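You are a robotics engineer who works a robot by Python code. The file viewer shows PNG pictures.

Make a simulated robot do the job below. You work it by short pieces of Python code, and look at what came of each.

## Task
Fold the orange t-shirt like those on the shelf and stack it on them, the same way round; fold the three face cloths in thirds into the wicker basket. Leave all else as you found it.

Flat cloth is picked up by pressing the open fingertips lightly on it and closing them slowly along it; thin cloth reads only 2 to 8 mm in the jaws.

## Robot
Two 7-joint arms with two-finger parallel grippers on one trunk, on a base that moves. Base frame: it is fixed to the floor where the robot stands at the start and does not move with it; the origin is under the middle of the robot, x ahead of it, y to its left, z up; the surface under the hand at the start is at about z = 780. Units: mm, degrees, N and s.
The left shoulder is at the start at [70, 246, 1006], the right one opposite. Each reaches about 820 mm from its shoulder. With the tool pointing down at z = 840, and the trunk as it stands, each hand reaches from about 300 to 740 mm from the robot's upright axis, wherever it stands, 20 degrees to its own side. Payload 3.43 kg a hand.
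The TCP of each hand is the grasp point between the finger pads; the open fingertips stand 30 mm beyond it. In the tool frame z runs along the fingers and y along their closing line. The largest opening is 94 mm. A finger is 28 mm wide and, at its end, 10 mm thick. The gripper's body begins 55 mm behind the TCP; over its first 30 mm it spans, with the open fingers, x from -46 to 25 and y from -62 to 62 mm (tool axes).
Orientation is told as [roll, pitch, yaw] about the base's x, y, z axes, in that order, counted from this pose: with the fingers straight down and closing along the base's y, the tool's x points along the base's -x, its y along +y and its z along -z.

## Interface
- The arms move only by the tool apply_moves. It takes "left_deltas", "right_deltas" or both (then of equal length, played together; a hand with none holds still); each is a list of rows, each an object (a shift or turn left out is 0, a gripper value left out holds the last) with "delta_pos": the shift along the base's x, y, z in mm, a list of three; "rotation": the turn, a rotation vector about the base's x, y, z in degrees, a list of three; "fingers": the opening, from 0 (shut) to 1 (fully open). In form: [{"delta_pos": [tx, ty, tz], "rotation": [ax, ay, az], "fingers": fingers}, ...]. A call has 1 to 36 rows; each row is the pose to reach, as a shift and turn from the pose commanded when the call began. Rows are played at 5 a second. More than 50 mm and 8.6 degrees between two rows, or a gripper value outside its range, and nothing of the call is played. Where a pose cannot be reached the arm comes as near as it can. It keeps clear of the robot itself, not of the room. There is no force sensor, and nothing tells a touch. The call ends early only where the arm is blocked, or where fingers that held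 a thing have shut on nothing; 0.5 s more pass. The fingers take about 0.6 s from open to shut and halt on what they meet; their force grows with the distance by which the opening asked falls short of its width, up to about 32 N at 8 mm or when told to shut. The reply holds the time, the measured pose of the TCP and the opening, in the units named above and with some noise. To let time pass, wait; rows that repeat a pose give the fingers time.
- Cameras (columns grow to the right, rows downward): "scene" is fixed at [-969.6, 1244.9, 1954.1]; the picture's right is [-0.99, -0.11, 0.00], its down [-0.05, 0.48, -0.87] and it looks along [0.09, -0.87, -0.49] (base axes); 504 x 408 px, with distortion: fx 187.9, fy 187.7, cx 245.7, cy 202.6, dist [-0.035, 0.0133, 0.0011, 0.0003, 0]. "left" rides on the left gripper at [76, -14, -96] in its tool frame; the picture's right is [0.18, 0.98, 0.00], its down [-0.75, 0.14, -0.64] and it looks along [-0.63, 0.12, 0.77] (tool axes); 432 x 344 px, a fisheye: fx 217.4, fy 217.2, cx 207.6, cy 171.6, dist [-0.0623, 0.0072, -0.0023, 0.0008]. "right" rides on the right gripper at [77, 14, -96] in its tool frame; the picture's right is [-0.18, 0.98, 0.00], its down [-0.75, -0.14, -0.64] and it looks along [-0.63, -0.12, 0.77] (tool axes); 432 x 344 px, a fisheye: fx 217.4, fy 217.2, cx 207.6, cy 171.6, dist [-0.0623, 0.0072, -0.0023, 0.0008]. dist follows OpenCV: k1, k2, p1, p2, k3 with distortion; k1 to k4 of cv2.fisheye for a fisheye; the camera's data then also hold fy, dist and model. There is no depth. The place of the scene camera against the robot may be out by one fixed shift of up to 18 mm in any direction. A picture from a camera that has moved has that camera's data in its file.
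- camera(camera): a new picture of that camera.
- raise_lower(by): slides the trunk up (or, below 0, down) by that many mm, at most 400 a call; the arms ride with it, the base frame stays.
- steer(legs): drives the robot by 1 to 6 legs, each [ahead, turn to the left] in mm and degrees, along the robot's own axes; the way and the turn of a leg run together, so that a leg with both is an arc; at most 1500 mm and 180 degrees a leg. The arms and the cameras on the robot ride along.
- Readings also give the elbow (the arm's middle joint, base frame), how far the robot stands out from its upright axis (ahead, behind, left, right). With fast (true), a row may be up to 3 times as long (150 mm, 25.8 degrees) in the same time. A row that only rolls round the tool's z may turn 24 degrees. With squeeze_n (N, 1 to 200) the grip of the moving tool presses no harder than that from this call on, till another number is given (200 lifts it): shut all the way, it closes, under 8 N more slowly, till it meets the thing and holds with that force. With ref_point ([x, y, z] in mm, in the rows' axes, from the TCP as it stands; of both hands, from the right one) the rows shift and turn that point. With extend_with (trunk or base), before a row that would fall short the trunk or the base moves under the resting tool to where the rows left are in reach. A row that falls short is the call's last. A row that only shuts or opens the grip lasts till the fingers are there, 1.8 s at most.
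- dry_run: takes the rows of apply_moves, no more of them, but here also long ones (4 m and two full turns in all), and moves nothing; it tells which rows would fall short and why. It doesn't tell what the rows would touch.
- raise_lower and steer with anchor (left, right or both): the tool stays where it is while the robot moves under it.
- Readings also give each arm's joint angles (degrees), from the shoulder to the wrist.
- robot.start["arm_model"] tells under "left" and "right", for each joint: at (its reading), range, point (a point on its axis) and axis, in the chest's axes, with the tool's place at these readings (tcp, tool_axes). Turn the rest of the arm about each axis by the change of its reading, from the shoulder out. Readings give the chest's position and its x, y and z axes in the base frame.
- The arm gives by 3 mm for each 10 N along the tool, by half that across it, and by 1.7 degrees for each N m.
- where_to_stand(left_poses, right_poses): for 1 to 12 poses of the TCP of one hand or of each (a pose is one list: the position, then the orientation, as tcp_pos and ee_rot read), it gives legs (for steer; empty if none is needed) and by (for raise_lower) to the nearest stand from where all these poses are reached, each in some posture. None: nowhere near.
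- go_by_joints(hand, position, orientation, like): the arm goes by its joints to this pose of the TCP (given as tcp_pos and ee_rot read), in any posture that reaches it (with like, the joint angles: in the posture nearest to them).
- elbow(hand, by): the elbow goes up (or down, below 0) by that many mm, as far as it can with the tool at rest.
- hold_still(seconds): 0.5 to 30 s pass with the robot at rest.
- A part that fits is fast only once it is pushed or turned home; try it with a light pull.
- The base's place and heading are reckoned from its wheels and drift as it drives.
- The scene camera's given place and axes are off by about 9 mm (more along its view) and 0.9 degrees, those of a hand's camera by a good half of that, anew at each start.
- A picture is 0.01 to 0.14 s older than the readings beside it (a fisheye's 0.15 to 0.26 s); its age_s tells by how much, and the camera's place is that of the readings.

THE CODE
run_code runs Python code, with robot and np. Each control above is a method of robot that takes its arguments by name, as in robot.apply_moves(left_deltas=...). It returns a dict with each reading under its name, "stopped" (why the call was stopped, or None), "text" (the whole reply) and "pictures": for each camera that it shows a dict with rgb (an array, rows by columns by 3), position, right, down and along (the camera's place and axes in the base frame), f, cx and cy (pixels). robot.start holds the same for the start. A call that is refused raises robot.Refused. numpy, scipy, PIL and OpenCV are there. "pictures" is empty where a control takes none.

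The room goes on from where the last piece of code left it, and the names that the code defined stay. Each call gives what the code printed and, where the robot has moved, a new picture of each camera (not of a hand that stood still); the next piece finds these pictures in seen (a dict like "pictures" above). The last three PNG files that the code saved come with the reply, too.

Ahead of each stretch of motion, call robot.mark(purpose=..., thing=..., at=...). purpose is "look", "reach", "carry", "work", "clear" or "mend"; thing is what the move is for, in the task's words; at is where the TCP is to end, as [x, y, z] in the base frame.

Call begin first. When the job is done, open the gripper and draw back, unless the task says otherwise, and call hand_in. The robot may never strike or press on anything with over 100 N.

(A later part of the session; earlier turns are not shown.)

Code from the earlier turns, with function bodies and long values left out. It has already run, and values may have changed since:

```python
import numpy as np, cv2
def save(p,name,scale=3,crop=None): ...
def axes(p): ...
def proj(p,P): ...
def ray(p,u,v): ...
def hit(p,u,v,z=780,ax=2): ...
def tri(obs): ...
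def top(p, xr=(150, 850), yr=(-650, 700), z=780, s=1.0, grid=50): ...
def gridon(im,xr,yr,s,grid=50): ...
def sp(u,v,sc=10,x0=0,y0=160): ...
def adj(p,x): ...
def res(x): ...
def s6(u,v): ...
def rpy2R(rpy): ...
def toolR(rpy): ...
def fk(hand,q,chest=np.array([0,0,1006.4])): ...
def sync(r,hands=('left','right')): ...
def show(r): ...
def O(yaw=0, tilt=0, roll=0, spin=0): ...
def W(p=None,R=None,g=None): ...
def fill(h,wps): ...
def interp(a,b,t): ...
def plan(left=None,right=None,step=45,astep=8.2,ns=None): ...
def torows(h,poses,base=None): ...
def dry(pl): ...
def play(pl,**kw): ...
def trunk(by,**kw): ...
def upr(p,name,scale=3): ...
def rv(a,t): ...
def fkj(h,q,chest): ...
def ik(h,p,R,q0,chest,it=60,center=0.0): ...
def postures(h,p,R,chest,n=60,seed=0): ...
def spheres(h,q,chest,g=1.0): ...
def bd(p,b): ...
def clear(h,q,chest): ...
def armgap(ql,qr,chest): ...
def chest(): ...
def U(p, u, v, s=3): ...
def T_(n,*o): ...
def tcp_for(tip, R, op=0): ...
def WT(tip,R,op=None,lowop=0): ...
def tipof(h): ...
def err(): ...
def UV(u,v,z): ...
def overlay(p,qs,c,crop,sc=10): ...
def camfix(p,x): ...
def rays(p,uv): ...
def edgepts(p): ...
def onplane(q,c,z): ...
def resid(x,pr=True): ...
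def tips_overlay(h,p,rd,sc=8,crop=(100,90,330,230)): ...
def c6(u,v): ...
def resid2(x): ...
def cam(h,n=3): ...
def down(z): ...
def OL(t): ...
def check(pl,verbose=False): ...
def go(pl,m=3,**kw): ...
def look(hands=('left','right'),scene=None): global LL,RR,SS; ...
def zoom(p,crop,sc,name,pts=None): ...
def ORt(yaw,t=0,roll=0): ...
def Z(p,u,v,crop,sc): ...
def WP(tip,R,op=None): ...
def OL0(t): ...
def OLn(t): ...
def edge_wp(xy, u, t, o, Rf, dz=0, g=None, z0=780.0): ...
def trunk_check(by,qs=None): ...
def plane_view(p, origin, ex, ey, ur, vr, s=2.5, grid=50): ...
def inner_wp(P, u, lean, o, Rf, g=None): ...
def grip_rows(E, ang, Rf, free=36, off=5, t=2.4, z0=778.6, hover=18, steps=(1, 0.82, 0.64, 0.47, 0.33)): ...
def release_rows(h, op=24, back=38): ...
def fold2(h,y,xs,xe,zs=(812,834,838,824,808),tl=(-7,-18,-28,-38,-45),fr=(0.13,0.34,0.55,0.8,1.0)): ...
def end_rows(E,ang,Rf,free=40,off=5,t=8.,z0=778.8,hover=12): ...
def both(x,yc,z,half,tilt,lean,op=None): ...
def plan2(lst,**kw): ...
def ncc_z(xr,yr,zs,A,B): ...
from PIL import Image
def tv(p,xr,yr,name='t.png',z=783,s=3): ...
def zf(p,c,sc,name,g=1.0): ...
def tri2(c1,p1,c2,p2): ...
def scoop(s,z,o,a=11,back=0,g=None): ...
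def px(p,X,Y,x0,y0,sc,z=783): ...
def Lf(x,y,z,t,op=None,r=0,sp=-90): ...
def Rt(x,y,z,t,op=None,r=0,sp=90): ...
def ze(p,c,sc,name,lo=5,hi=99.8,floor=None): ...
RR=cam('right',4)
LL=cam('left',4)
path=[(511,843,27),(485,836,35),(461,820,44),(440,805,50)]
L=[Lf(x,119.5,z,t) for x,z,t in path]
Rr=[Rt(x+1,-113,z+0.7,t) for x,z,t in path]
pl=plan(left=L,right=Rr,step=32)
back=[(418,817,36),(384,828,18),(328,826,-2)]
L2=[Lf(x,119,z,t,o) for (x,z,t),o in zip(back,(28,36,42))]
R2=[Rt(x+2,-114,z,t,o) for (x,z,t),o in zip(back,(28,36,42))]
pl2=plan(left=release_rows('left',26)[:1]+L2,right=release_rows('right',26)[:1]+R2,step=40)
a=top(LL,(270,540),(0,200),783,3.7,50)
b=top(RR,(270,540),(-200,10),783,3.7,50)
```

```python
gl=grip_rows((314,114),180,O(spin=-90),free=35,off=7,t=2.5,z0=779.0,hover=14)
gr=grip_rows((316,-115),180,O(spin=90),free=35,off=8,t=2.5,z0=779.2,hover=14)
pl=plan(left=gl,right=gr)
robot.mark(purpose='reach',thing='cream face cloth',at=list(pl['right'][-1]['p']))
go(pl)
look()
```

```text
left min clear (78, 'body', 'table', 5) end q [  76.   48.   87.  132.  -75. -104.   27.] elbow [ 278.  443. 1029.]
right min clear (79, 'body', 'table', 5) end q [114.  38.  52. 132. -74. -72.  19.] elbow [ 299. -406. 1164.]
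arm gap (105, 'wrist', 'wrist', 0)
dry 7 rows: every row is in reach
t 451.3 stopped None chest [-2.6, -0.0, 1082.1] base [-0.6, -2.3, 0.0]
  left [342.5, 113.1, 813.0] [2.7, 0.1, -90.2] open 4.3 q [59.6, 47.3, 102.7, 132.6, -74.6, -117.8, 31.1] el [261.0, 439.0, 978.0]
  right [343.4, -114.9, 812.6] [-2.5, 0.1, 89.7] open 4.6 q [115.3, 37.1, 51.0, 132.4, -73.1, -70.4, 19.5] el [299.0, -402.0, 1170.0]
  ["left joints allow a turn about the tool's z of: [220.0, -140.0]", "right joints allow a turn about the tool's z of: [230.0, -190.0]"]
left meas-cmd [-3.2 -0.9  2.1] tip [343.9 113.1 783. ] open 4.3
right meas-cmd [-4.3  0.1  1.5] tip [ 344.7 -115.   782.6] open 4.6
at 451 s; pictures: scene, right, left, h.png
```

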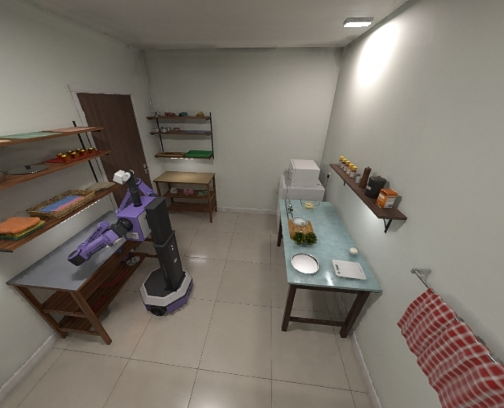

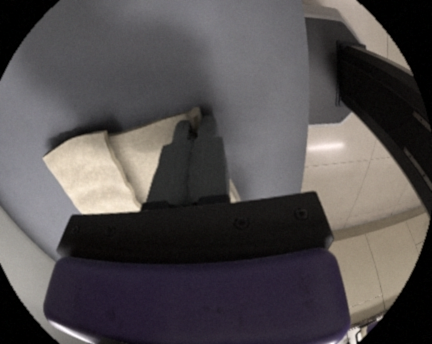

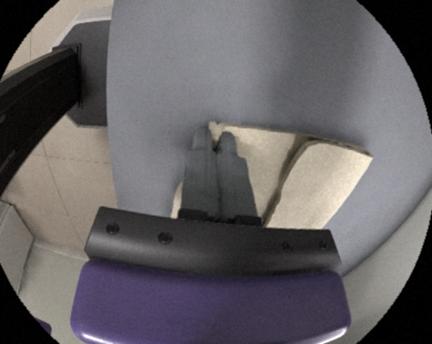

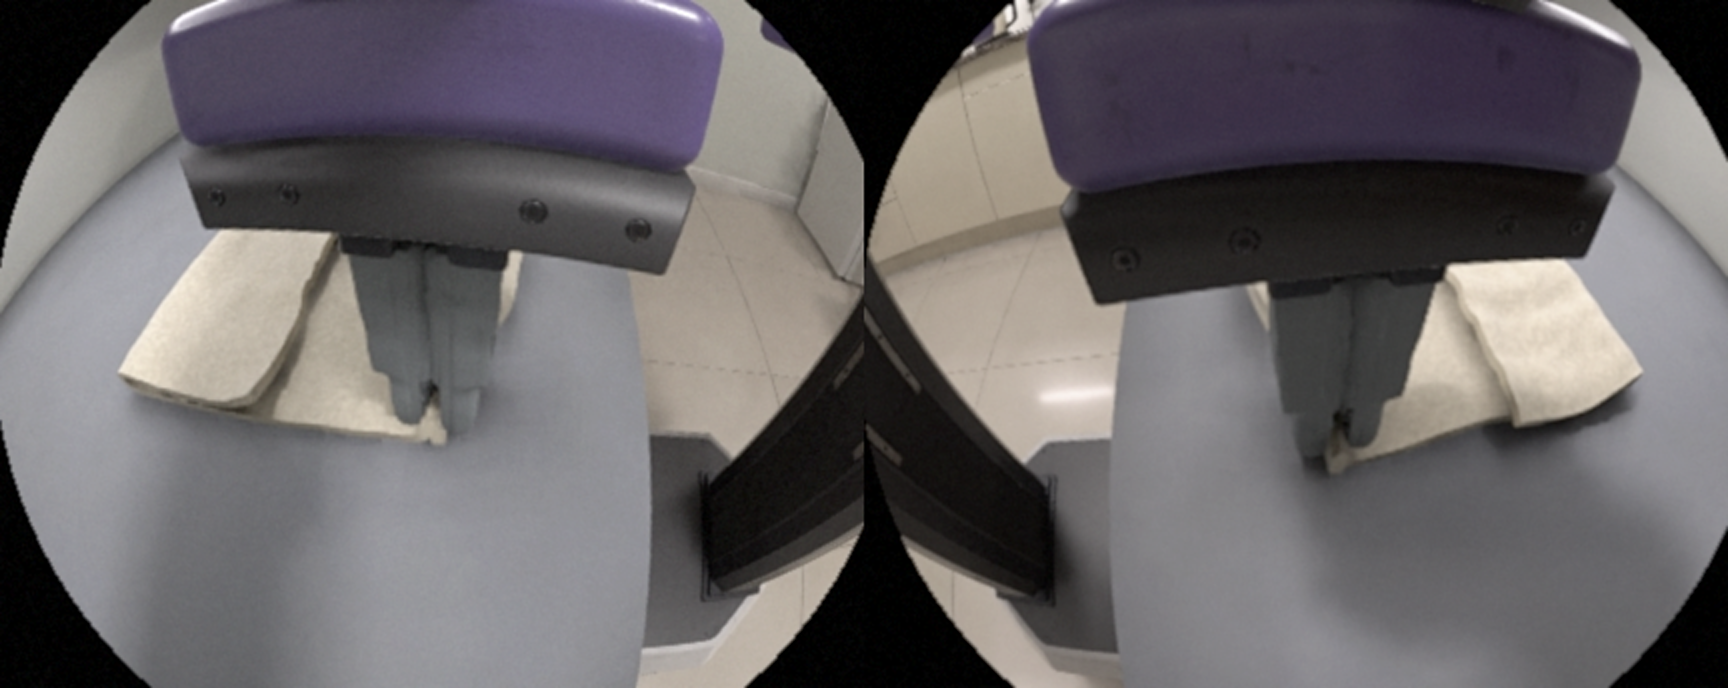

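```python
LL=cam('left',6);RR=cam('right',6)
zf(LL,(50,105,190,225),9,'z.png',2.0)
a=top(LL,(330,540),(40,170),788,5,50);b=top(RR,(330,540),(-170,-40),788,5,50)
Image.fromarray(np.hstack([a,b])).save('t.png');print(LL['position'],RR['position'])
```

```text
[320.72008824 196.22351647 913.71082549] [ 316.83228736 -186.68970233  908.76185008]
at 451 s; pictures: z.png, t.png
```

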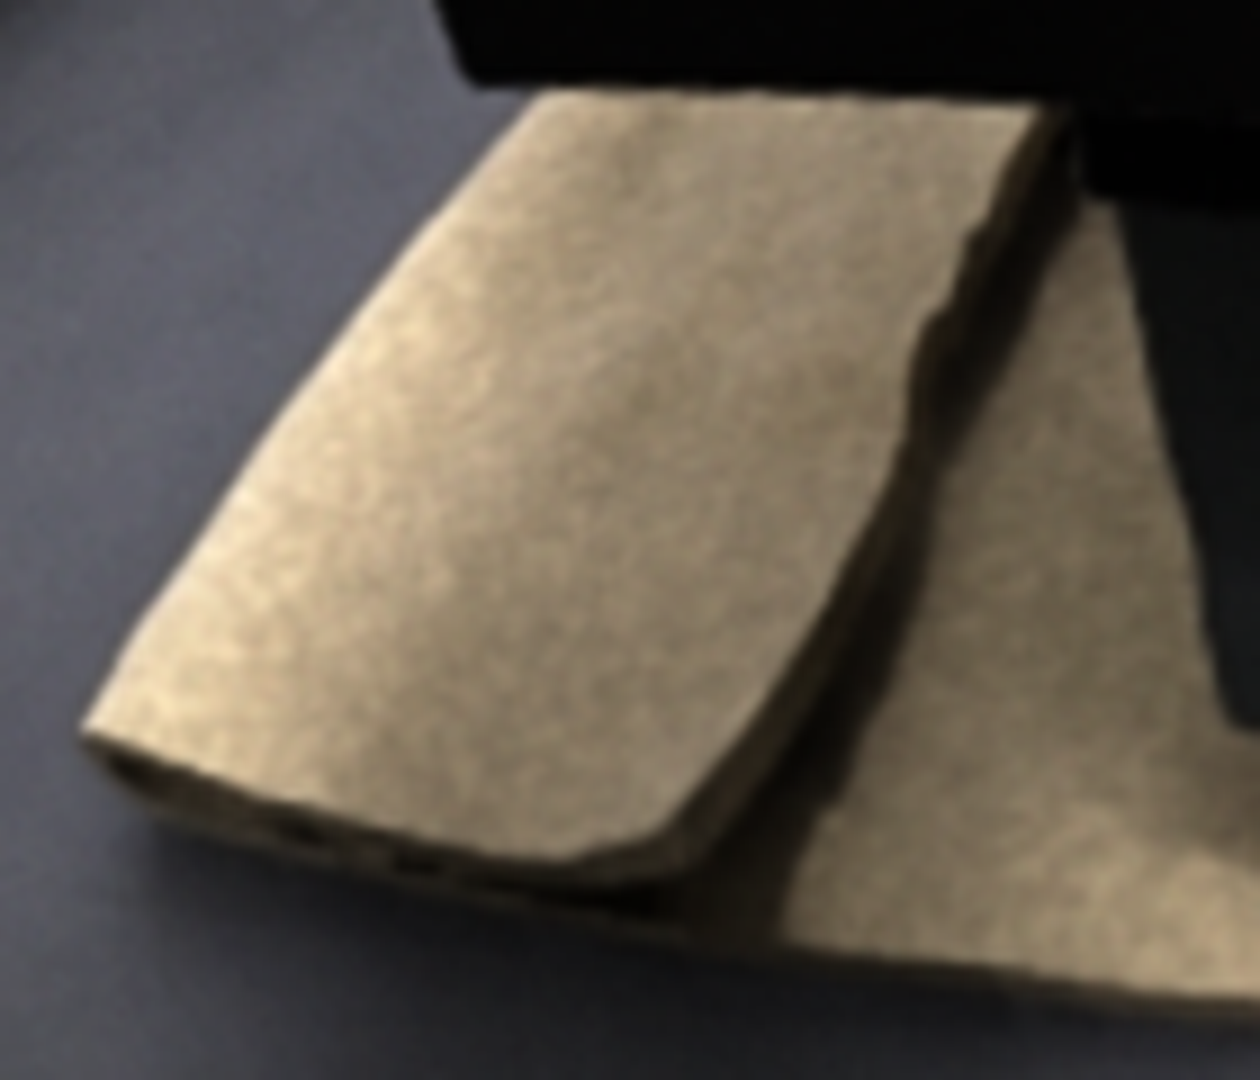

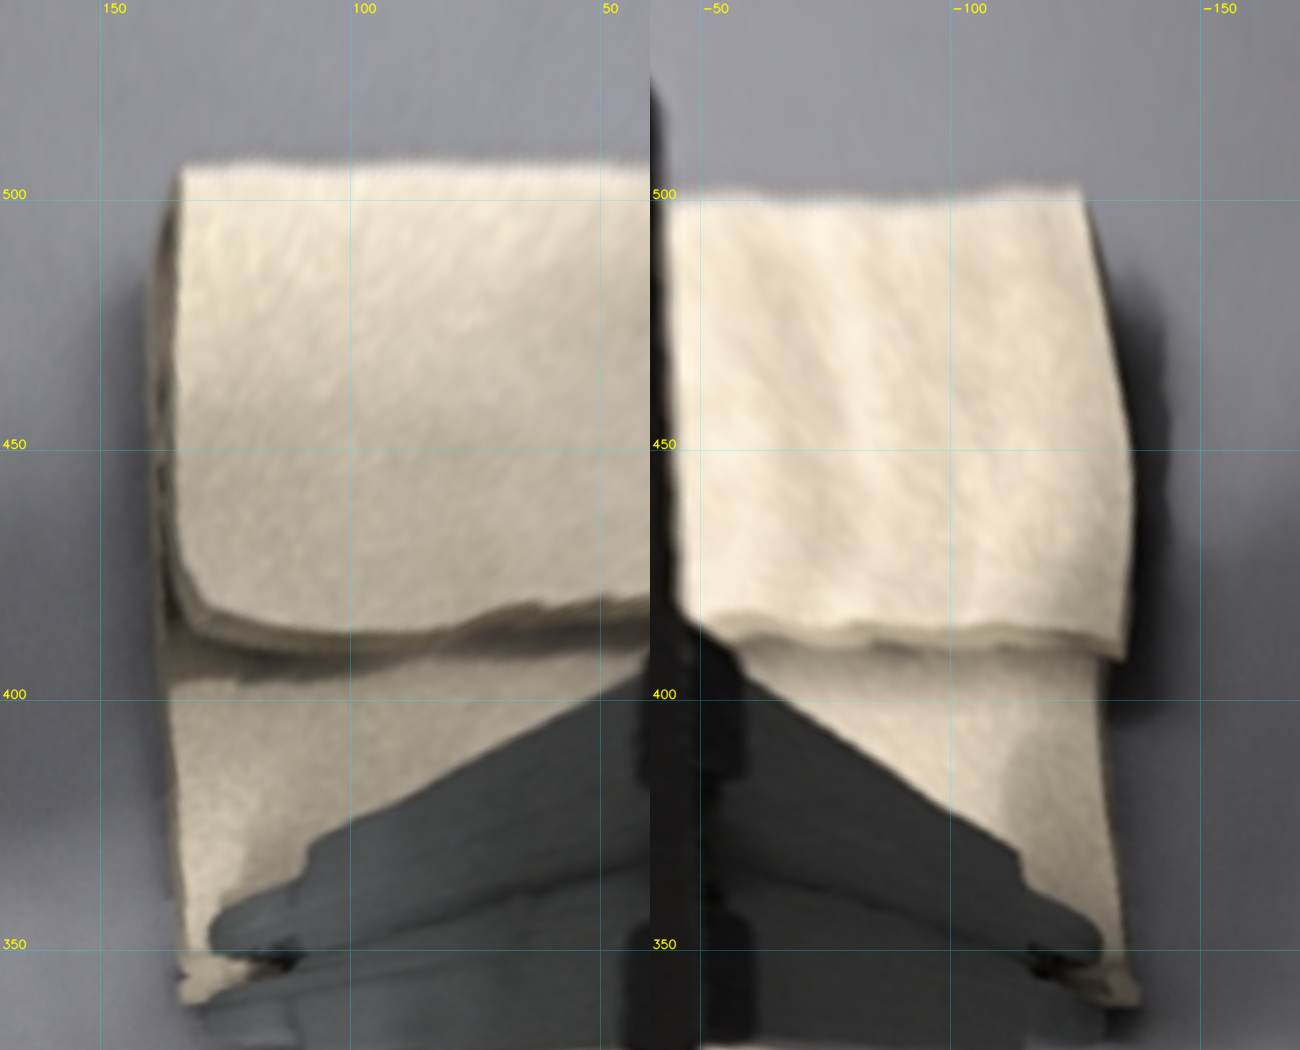

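```python
fl=fold2('left',116.5,347,471);fr=fold2('right',-113.5,348,470)
robot.mark(purpose='work',thing='cream face cloth',at=list(fl[-1]['p']))
go(plan(left=fl,right=fr,step=36))
xe=471
L2=release_rows('left',26)[:1]+[Lf(xe+22,117,820,-40,28),Lf(xe+14,140,822,-16,38,r=-24,sp=-62),Lf(450,128,820,0,44,r=-14,sp=0)]
R2=release_rows('right',26)[:1]+[Rt(xe+22,-114,820,-40,28),Rt(xe+14,-137,822,-16,38,r=24,sp=62),Rt(449,-122,820,0,44,r=14,sp=0)]
robot.mark(purpose='reach',thing='cream face cloth',at=list(L2[-1]['p']))
go(plan(left=L2,right=R2))
look()
a=top(LL,(370,540),(0,200),788,4,50);b=top(RR,(370,540),(-200,10),788,4,50)
Image.fromarray(np.hstack([a,b])).save('t.png');print(LL['position'],RR['position'])
```

```text
left min clear (12, 'wrist', 'shelf1', 5) end q [  89.   13.   67.   52.    3. -138.   -1.] elbow [ 355.  286. 1064.]
right min clear (12, 'wrist', 'shelf1', 5) end q [  96.    9.   50.   53.   11. -129.  -12.] elbow [ 357. -268. 1094.]
arm gap (105, 'wrist', 'wrist', 0)
dry 9 rows: every row is in reach
t 453.8 stopped None chest [-0.9, 0.2, 1082.3] base [-0.7, -2.3, 0.0]
  left [491.8, 116.4, 829.1] [-44.5, -0.2, -90.4] open 4.3 q [81.0, 16.0, 84.0, 54.1, -3.2, -148.5, 11.8] el [352.0, 298.0, 1034.0]
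  right [490.0, -113.4, 828.5] [44.7, 0.4, 89.7] open 4.3 q [95.5, 10.2, 52.9, 54.4, 8.5, -128.3, -10.4] el [359.0, -275.0, 1092.0]
  ["left joints allow a turn about the tool's z of: [200.0, -210.0]", "right joints allow a turn about the tool's z of: [210.0, -200.0]"]
left meas-cmd [-0.4 -0.1 -0.1] tip [470.8 116.5 807.7] open 4.3
right meas-cmd [-1.2  0.1 -0.7] tip [ 468.9 -113.4  807.2] open 4.3
left min clear (24, 'wrist', 'shelf1', 8) end q [111.  48.  58. 114. -57. -68.  77.] elbow [ 273.  444. 1145.]
right min clear (8, 'fore', 'shelf1', 2) end q [135.  26.  29. 114. -32. -42.  52.] elbow [ 275. -361. 1253.]
arm gap (106, 'wrist', 'wrist', 0)
dry 15 rows: every row is in reach
t 457.8 stopped None chest [0.2, -0.2, 1082.4] base [-0.6, -2.3, 0.0]
  left [449.9, 135.1, 847.9] [-13.9, 0.2, -0.1] open 44.3 q [91.0, 52.7, 80.6, 114.5, -62.2, -82.8, 83.9] el [269.0, 459.0, 1081.0]
  right [448.5, -130.0, 847.7] [14.1, -0.2, -0.5] open 42.4 q [132.8, 30.1, 31.9, 115.1, -39.2, -44.4, 58.6] el [277.0, -378.0, 1239.0]
  ["left joints allow a turn about the tool's z of: [270.0, -90.0]", "right joints allow a turn about the tool's z of: [180.0, -260.0]"]
left meas-cmd [-0.1 -0.2 -1.2] tip [449.8 127.9 818.8] open 44.3
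right meas-cmd [-0.5 -0.7 -1.4] tip [ 448.7 -122.7  818.6] open 42.4
[366.99231071 141.8073682  950.87970958] [ 376.51740151 -132.11455325  946.98295812]
at 458 s; pictures: scene, right, left, h.png, t.png
```

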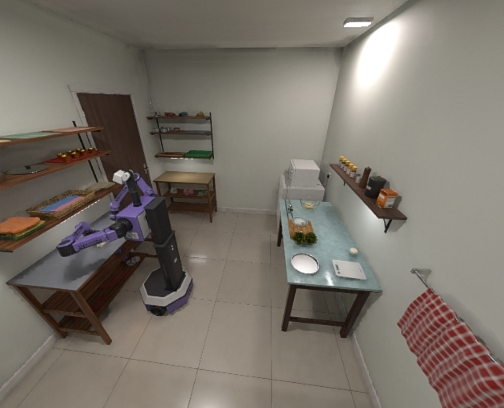

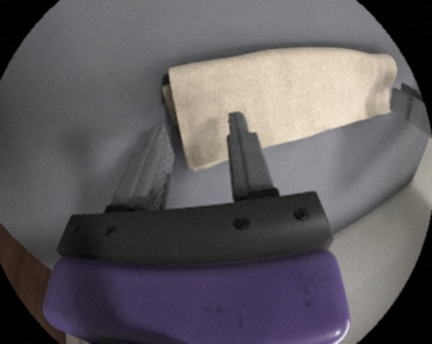

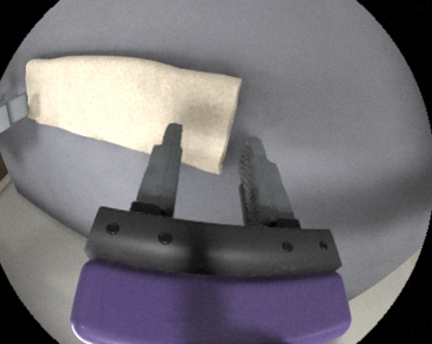

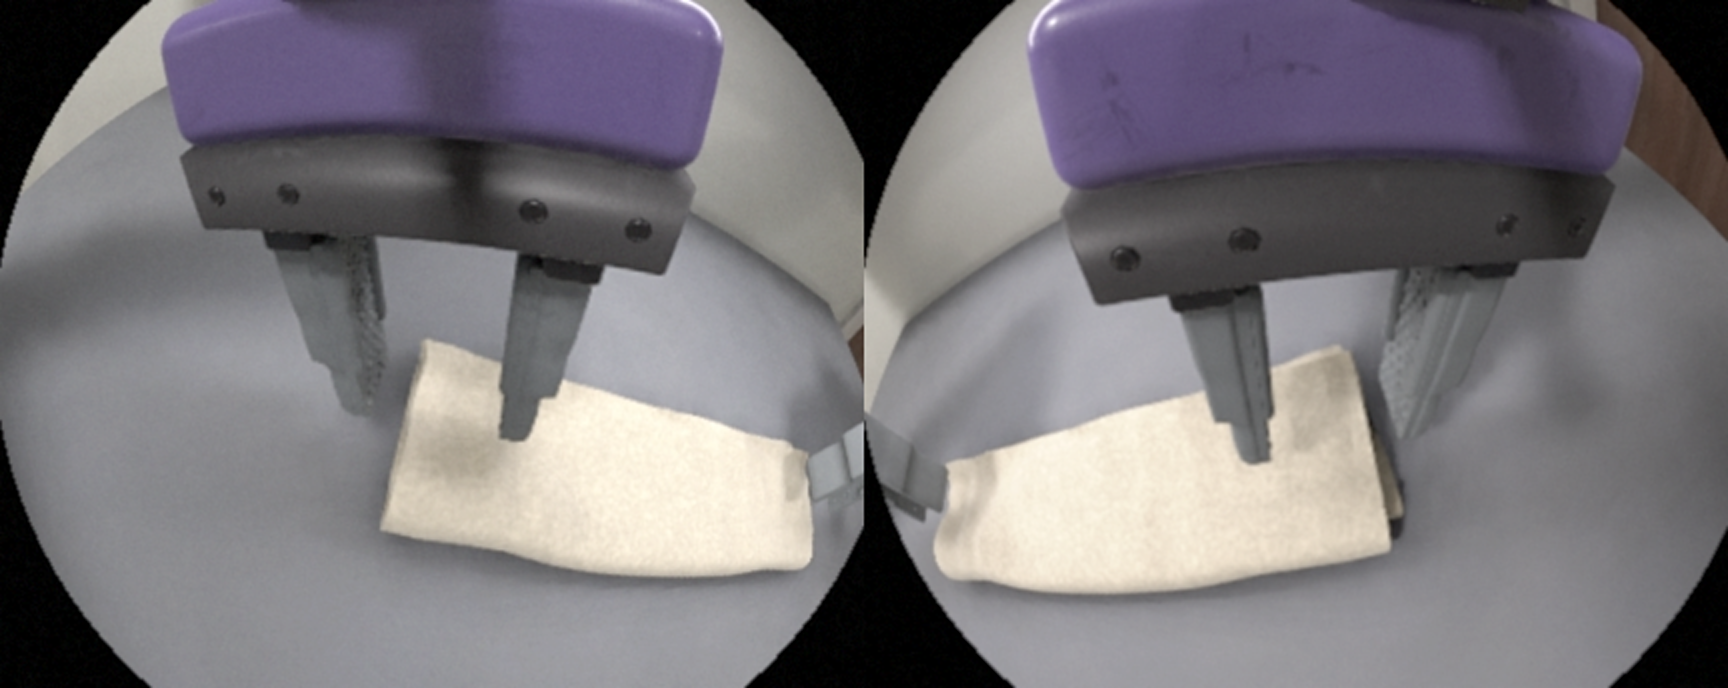

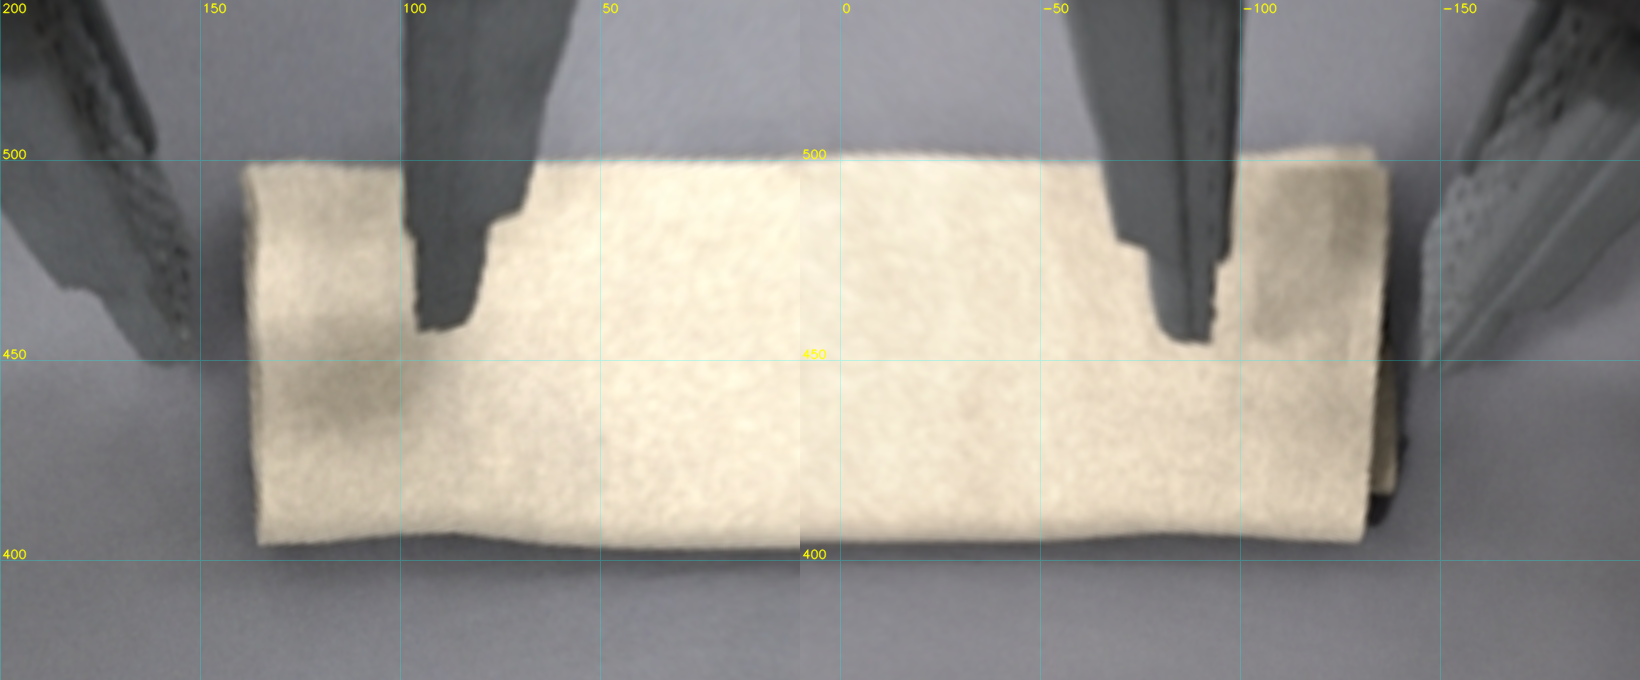

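```python
el=end_rows((449,138),90,O(),free=40,off=6,t=8.5);er=end_rows((449,-136),-90,O(),free=40,off=6,t=8.5)
pl=plan(left=el,right=er)
robot.mark(purpose='reach',thing='cream face cloth',at=list(pl['left'][-1]['p']))
go(pl)
look()
```

```text
left min clear (63, 'wrist', 'shelf1', 0) end q [ 90.  50.  75. 113. -67. -72.  81.] elbow [ 279.  449. 1076.]
right min clear (63, 'wrist', 'shelf1', 0) end q [124.  31.  35. 113. -45. -40.  60.] elbow [ 297. -380. 1207.]
arm gap (132, 'body', 'body', 3)
dry 7 rows: every row is in reach
t 459.8 stopped None chest [-1.7, -0.2, 1082.5] base [-0.6, -2.3, 0.0]
  left [449.4, 116.1, 815.9] [-16.9, -0.3, 0.0] open 11.9 q [85.7, 50.5, 80.7, 112.8, -68.1, -75.9, 82.0] el [276.0, 451.0, 1062.0]
  right [447.8, -114.6, 815.9] [16.9, -0.3, -0.3] open 9.2 q [126.3, 28.9, 32.9, 113.2, -42.8, -38.4, 57.4] el [295.0, -372.0, 1217.0]
  ["left joints allow a turn about the tool's z of: [260.0, -190.0]", "right joints allow a turn about the tool's z of: [190.0, -250.0]"]
left meas-cmd [0.4 1.6 2.3] tip [449.6 107.4 787.2] open 11.9
right meas-cmd [-1.2 -2.1  2.3] tip [ 448.  -105.9  787.2] open 9.2
at 460 s; pictures: scene, right, left, h.png
```

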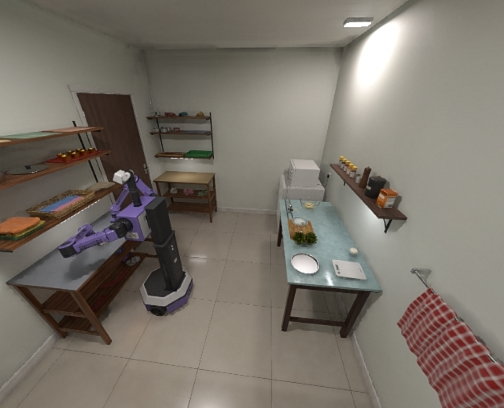

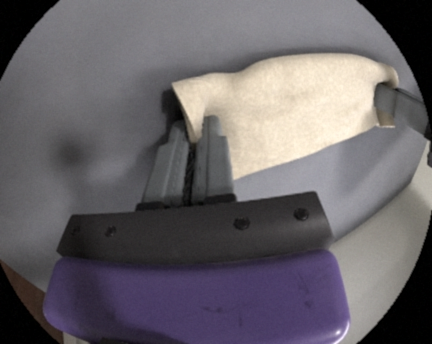

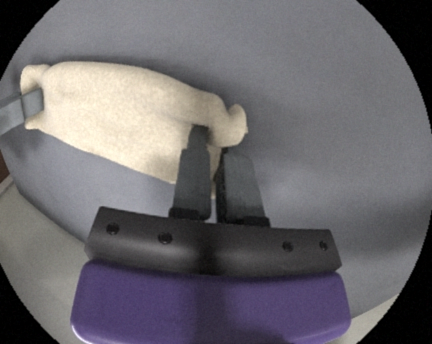

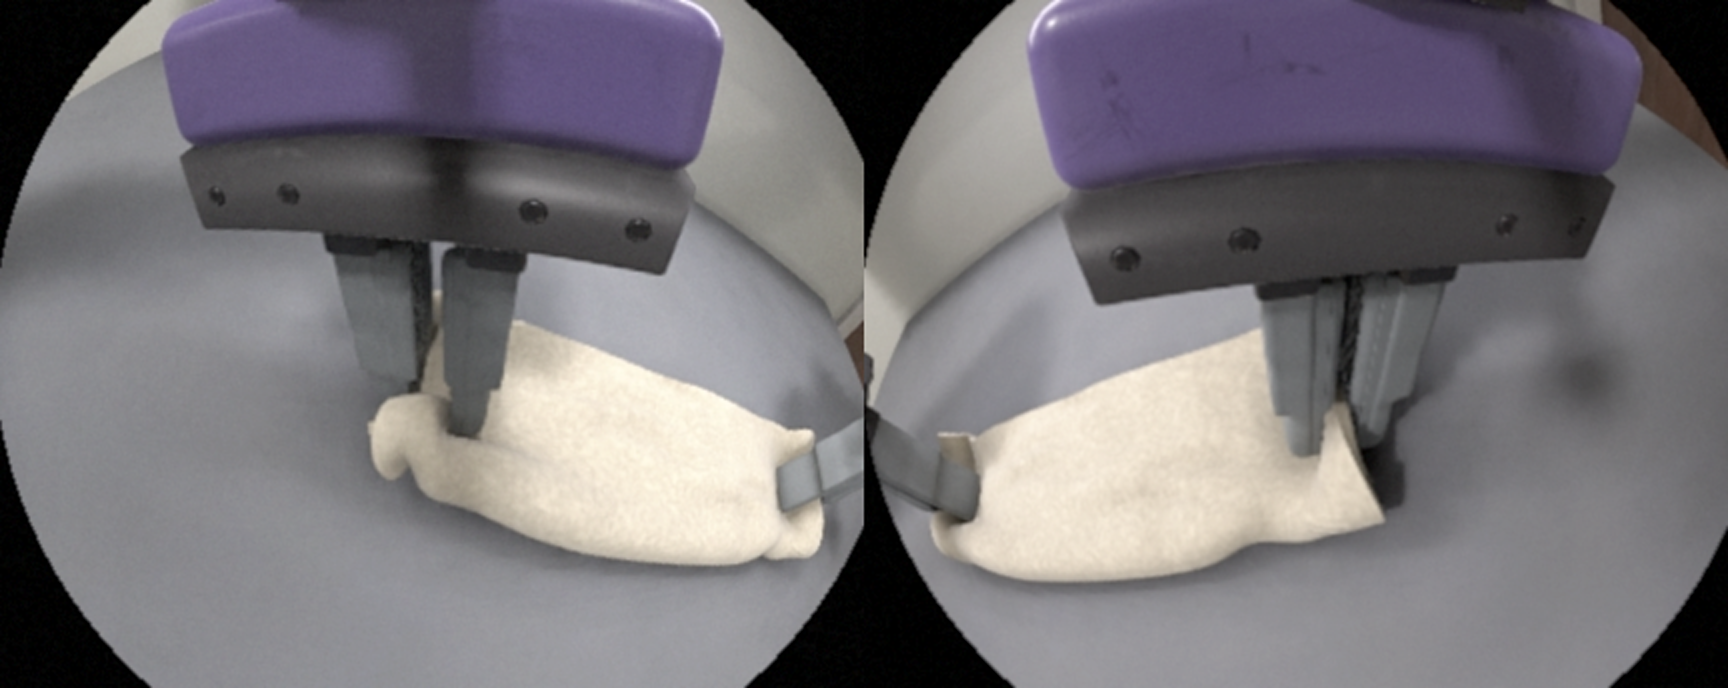

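```python
pl=plan2([both(448,5,825,105,0,20),both(440,28,900,105,3,28),both(435,50,980,105,8,34)])
robot.mark(purpose='carry',thing='cream face cloth',at=[610,160,1198])
go(pl)
look()
print(trunk_check(178))
```

```text
left min clear (42, 'wrist', 'shelf1', 1) end q [103.  73.  90. 123. -41. -80.  69.] elbow [ 177.  515. 1108.]
right min clear (42, 'wrist', 'shelf1', 1) end q [140.  47.  50. 122. -33. -50.  61.] elbow [ 219. -445. 1233.]
arm gap (148, 'body', 'body', 0)
dry 5 rows: every row is in reach
t 461.4 stopped None chest [0.7, 0.1, 1082.4] base [-0.6, -2.3, 0.0]
  left [432.0, 172.1, 1003.9] [-33.6, -7.7, -0.2] open 11.1 q [99.2, 73.2, 94.1, 123.3, -41.0, -81.5, 70.0] el [180.0, 515.0, 1103.0]
  right [431.5, -71.8, 1003.0] [33.7, -7.6, -0.4] open 8.1 q [144.3, 45.1, 45.5, 122.4, -29.3, -47.5, 57.9] el [215.0, -436.0, 1248.0]
  ["left joints allow a turn about the tool's z of: [250.0, -100.0]", "right joints allow a turn about the tool's z of: [180.0, -260.0]"]
left meas-cmd [ 0.5  0.3 -0.7] tip [435.3 155.5 979.1] open 11.1
right meas-cmd [-0.  -0.  -1.6] tip [434.9 -55.2 978.3] open 8.1
left (58, 'body', 'shelf1', 76)
right (59, 'body', 'shelf1', 76)
58
at 465 s; pictures: scene, right, left, h.png
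```

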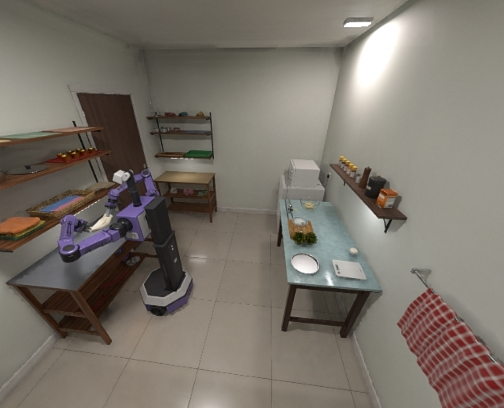

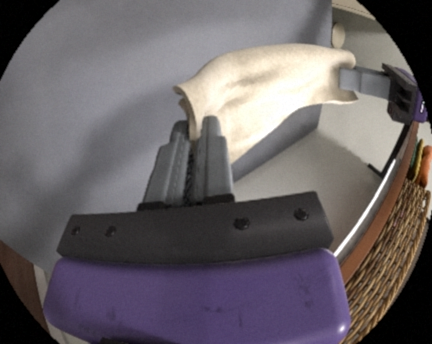

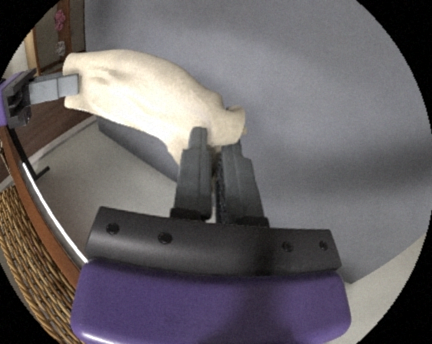

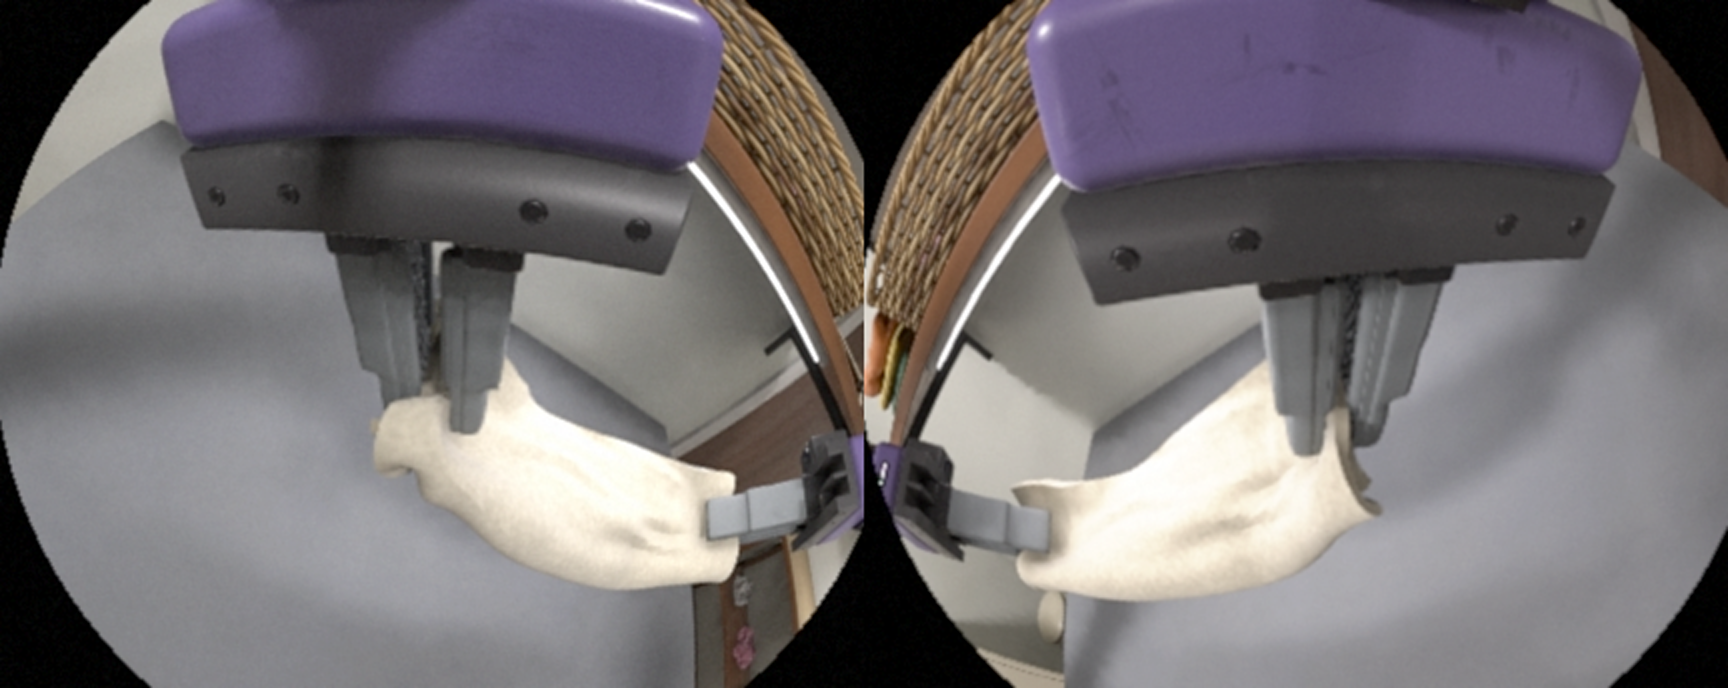

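```python
trunk(174)
yc=54
pl=plan2([both(460,yc,1235,105,16,40),both(520,yc,1259,105,22,45),both(595,yc,1255,105,23,43),both(622,yc,1222,105,20,31)])
go(pl)
look(scene=(15,170,115,240))
a=top(LL,(520,830),(30,280),1152,3,50);b=top(RR,(520,830),(-170,80),1152,3,50)
Image.fromarray(np.hstack([a,b])).save('t.png')
```

```text
t 472.4 stopped None chest [0.3, 0.0, 1257.2] base [-0.6, -2.3, 0.0]
  left [432.2, 172.1, 1177.5] [-33.6, -7.7, -0.1] open 11.1 q [96.1, 73.0, 97.2, 123.3, -41.5, -82.2, 70.7] el [182.0, 515.0, 1273.0]
  right [431.2, -71.9, 1176.5] [34.1, -8.0, -0.5] open 8.1 q [144.0, 45.6, 45.5, 122.8, -30.2, -46.8, 57.9] el [215.0, -438.0, 1421.0]
left min clear (3, 'wrist', 'shelf2', 5) end q [110.  48.  85.  83. -40. -81.  52.] elbow [ 276.  440. 1328.]
right min clear (3, 'wrist', 'shelf2', 5) end q [125.  31.  62.  81. -29. -63.  49.] elbow [ 293. -371. 1398.]
arm gap (190, 'body', 'body', 7)
dry 8 rows: every row is in reach
t 475.5 stopped None chest [0.1, -0.2, 1256.2] base [-0.6, -2.3, 0.0]
  left [613.0, 174.0, 1246.5] [-31.2, -20.3, -0.2] open 10.8 q [102.9, 47.7, 95.0, 82.9, -43.5, -85.1, 54.9] el [281.0, 441.0, 1307.0]
  right [613.1, -66.9, 1246.9] [31.2, -19.9, 0.1] open 7.8 q [130.3, 27.8, 54.4, 80.6, -21.1, -59.4, 43.3] el [285.0, -360.0, 1416.0]
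  ["left joints allow a turn about the tool's z of: [240.0, -180.0]", "right joints allow a turn about the tool's z of: [170.0, -240.0]"]
left meas-cmd [-0.2 -0.5  0.3] tip [ 621.8  158.4 1222.4] open 10.8
right meas-cmd [-0.1 -0.4  0.7] tip [ 621.8  -51.3 1222.8] open 7.8
at 481 s; pictures: scene, right, left, h.png, s.png, t.png
```

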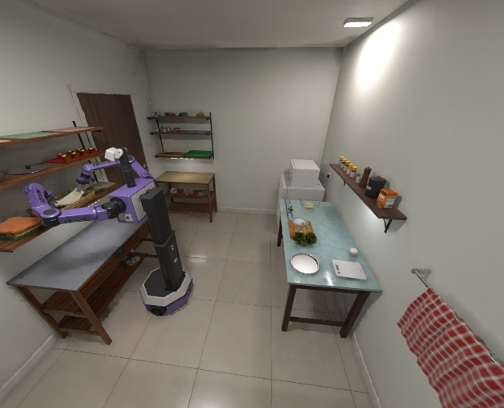

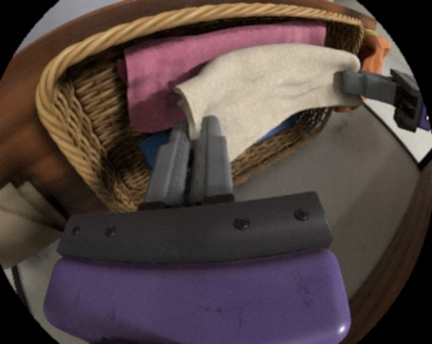

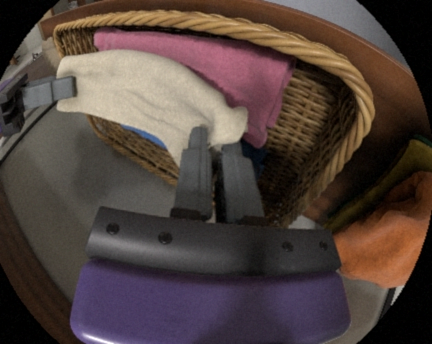

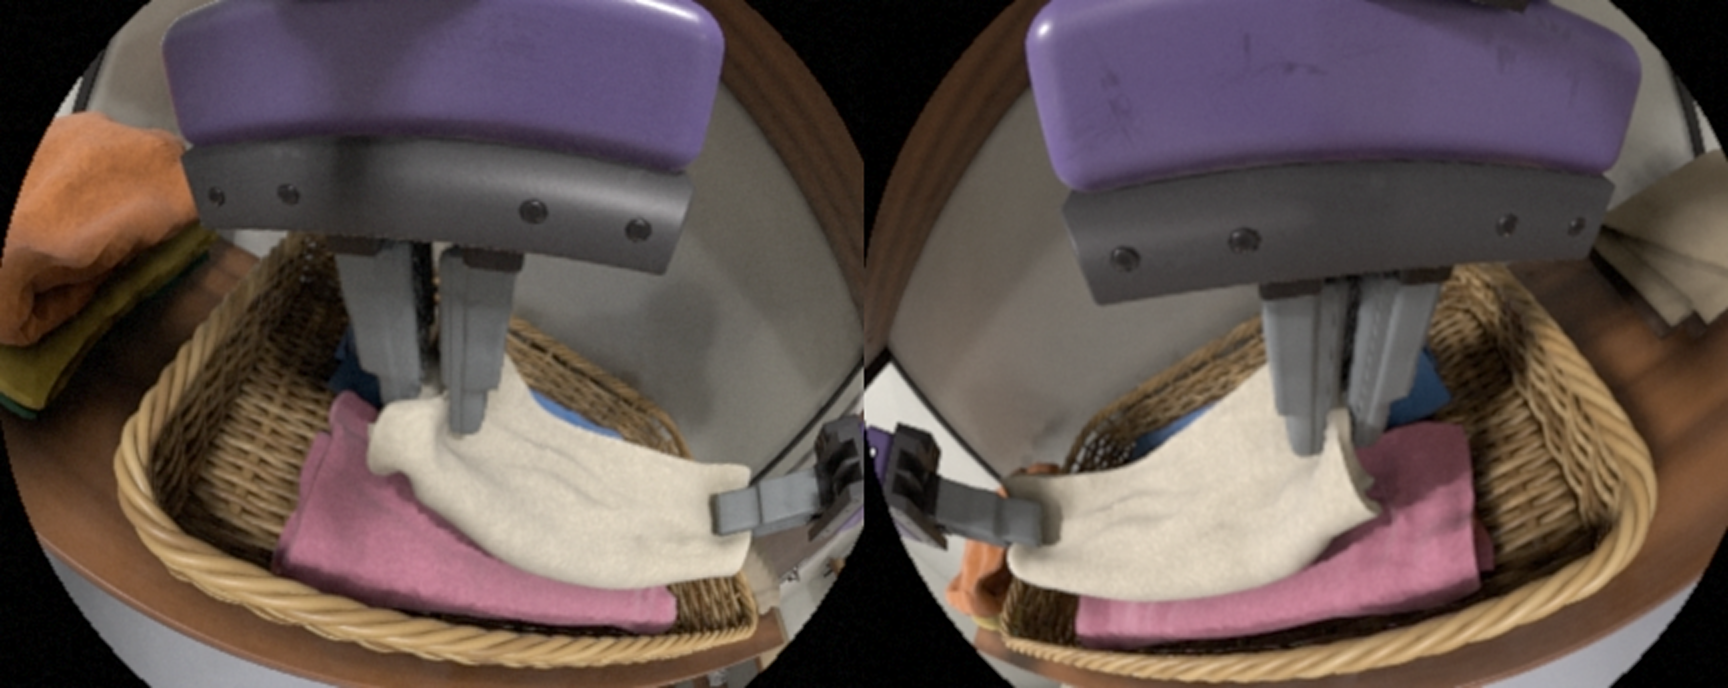

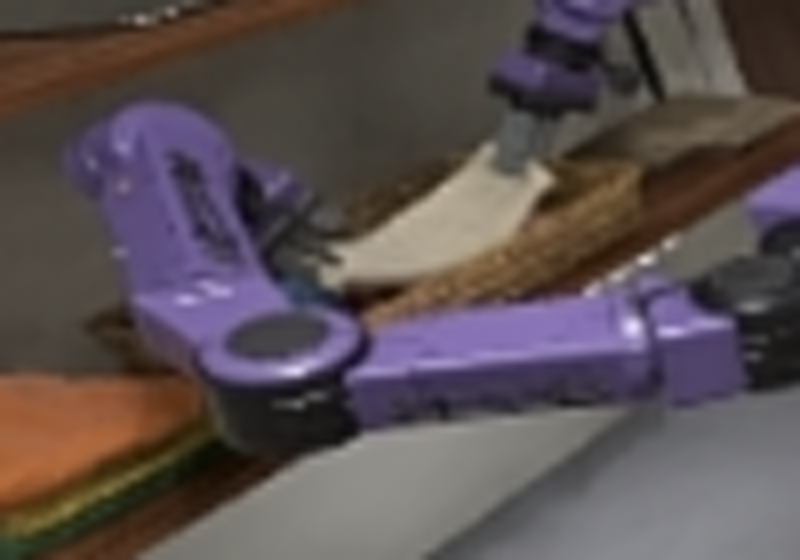

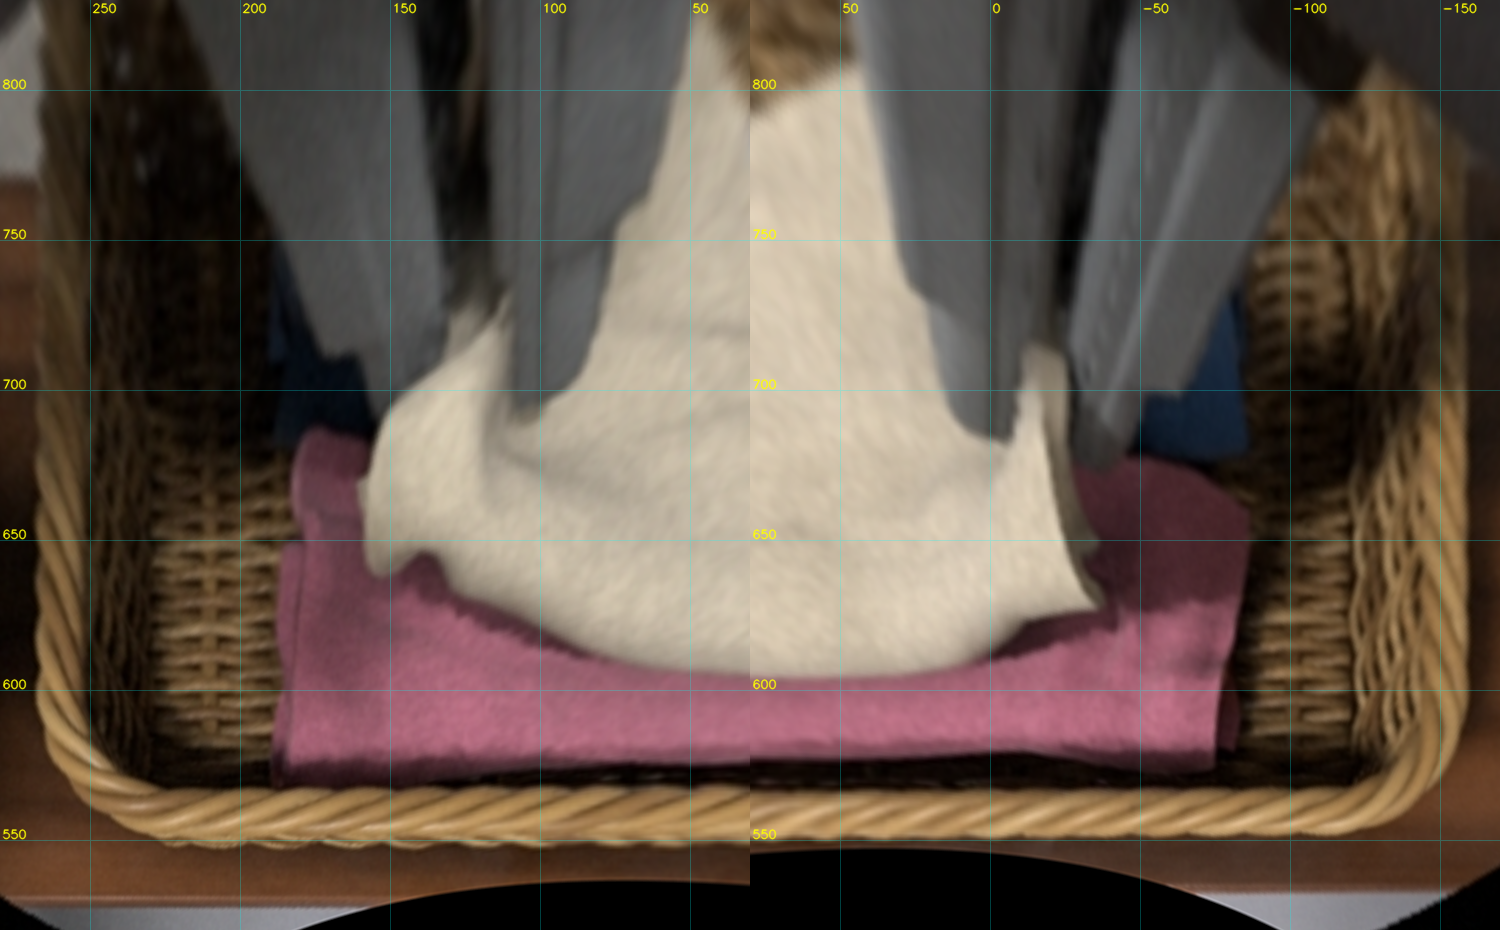

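```python
z=1166
pl=plan2([both(623,yc,1190,105.5,15,22),both(623,yc,z,106,7,14)],step=25)
go(pl)
look()
```

```text
left min clear (12, 'wrist', 'shelf2', 0) end q [109.  35.  80.  71. -38. -99.  66.] elbow [ 312.  386. 1335.]
right min clear (12, 'wrist', 'shelf2', 0) end q [125.  13.  51.  65. -16. -81.  57.] elbow [ 317. -288. 1405.]
arm gap (127, 'body', 'body', 3)
dry 4 rows: every row is in reach
t 487.5 stopped None chest [-0.4, -0.0, 1257.4] base [-0.6, -2.3, 0.0]
  left [618.2, 167.4, 1196.1] [-14.1, -7.4, -0.2] open 10.5 q [105.5, 35.4, 86.0, 72.1, -41.0, -101.7, 67.8] el [315.0, 390.0, 1323.0]
  right [618.9, -59.6, 1197.0] [13.9, -7.0, 0.2] open 7.8 q [126.3, 11.6, 48.1, 64.9, -13.0, -79.5, 55.0] el [314.0, -283.0, 1412.0]
  ["left joints allow a turn about the tool's z of: [260.0, -160.0]", "right joints allow a turn about the tool's z of: [140.0, -260.0]"]
left meas-cmd [-1.3  0.1  1.2] tip [ 621.9  160.1 1167.2] open 10.5
right meas-cmd [-0.6 -0.3  2.1] tip [ 622.4  -52.4 1168.1] open 7.8
at 488 s; pictures: scene, right, left, h.png
```

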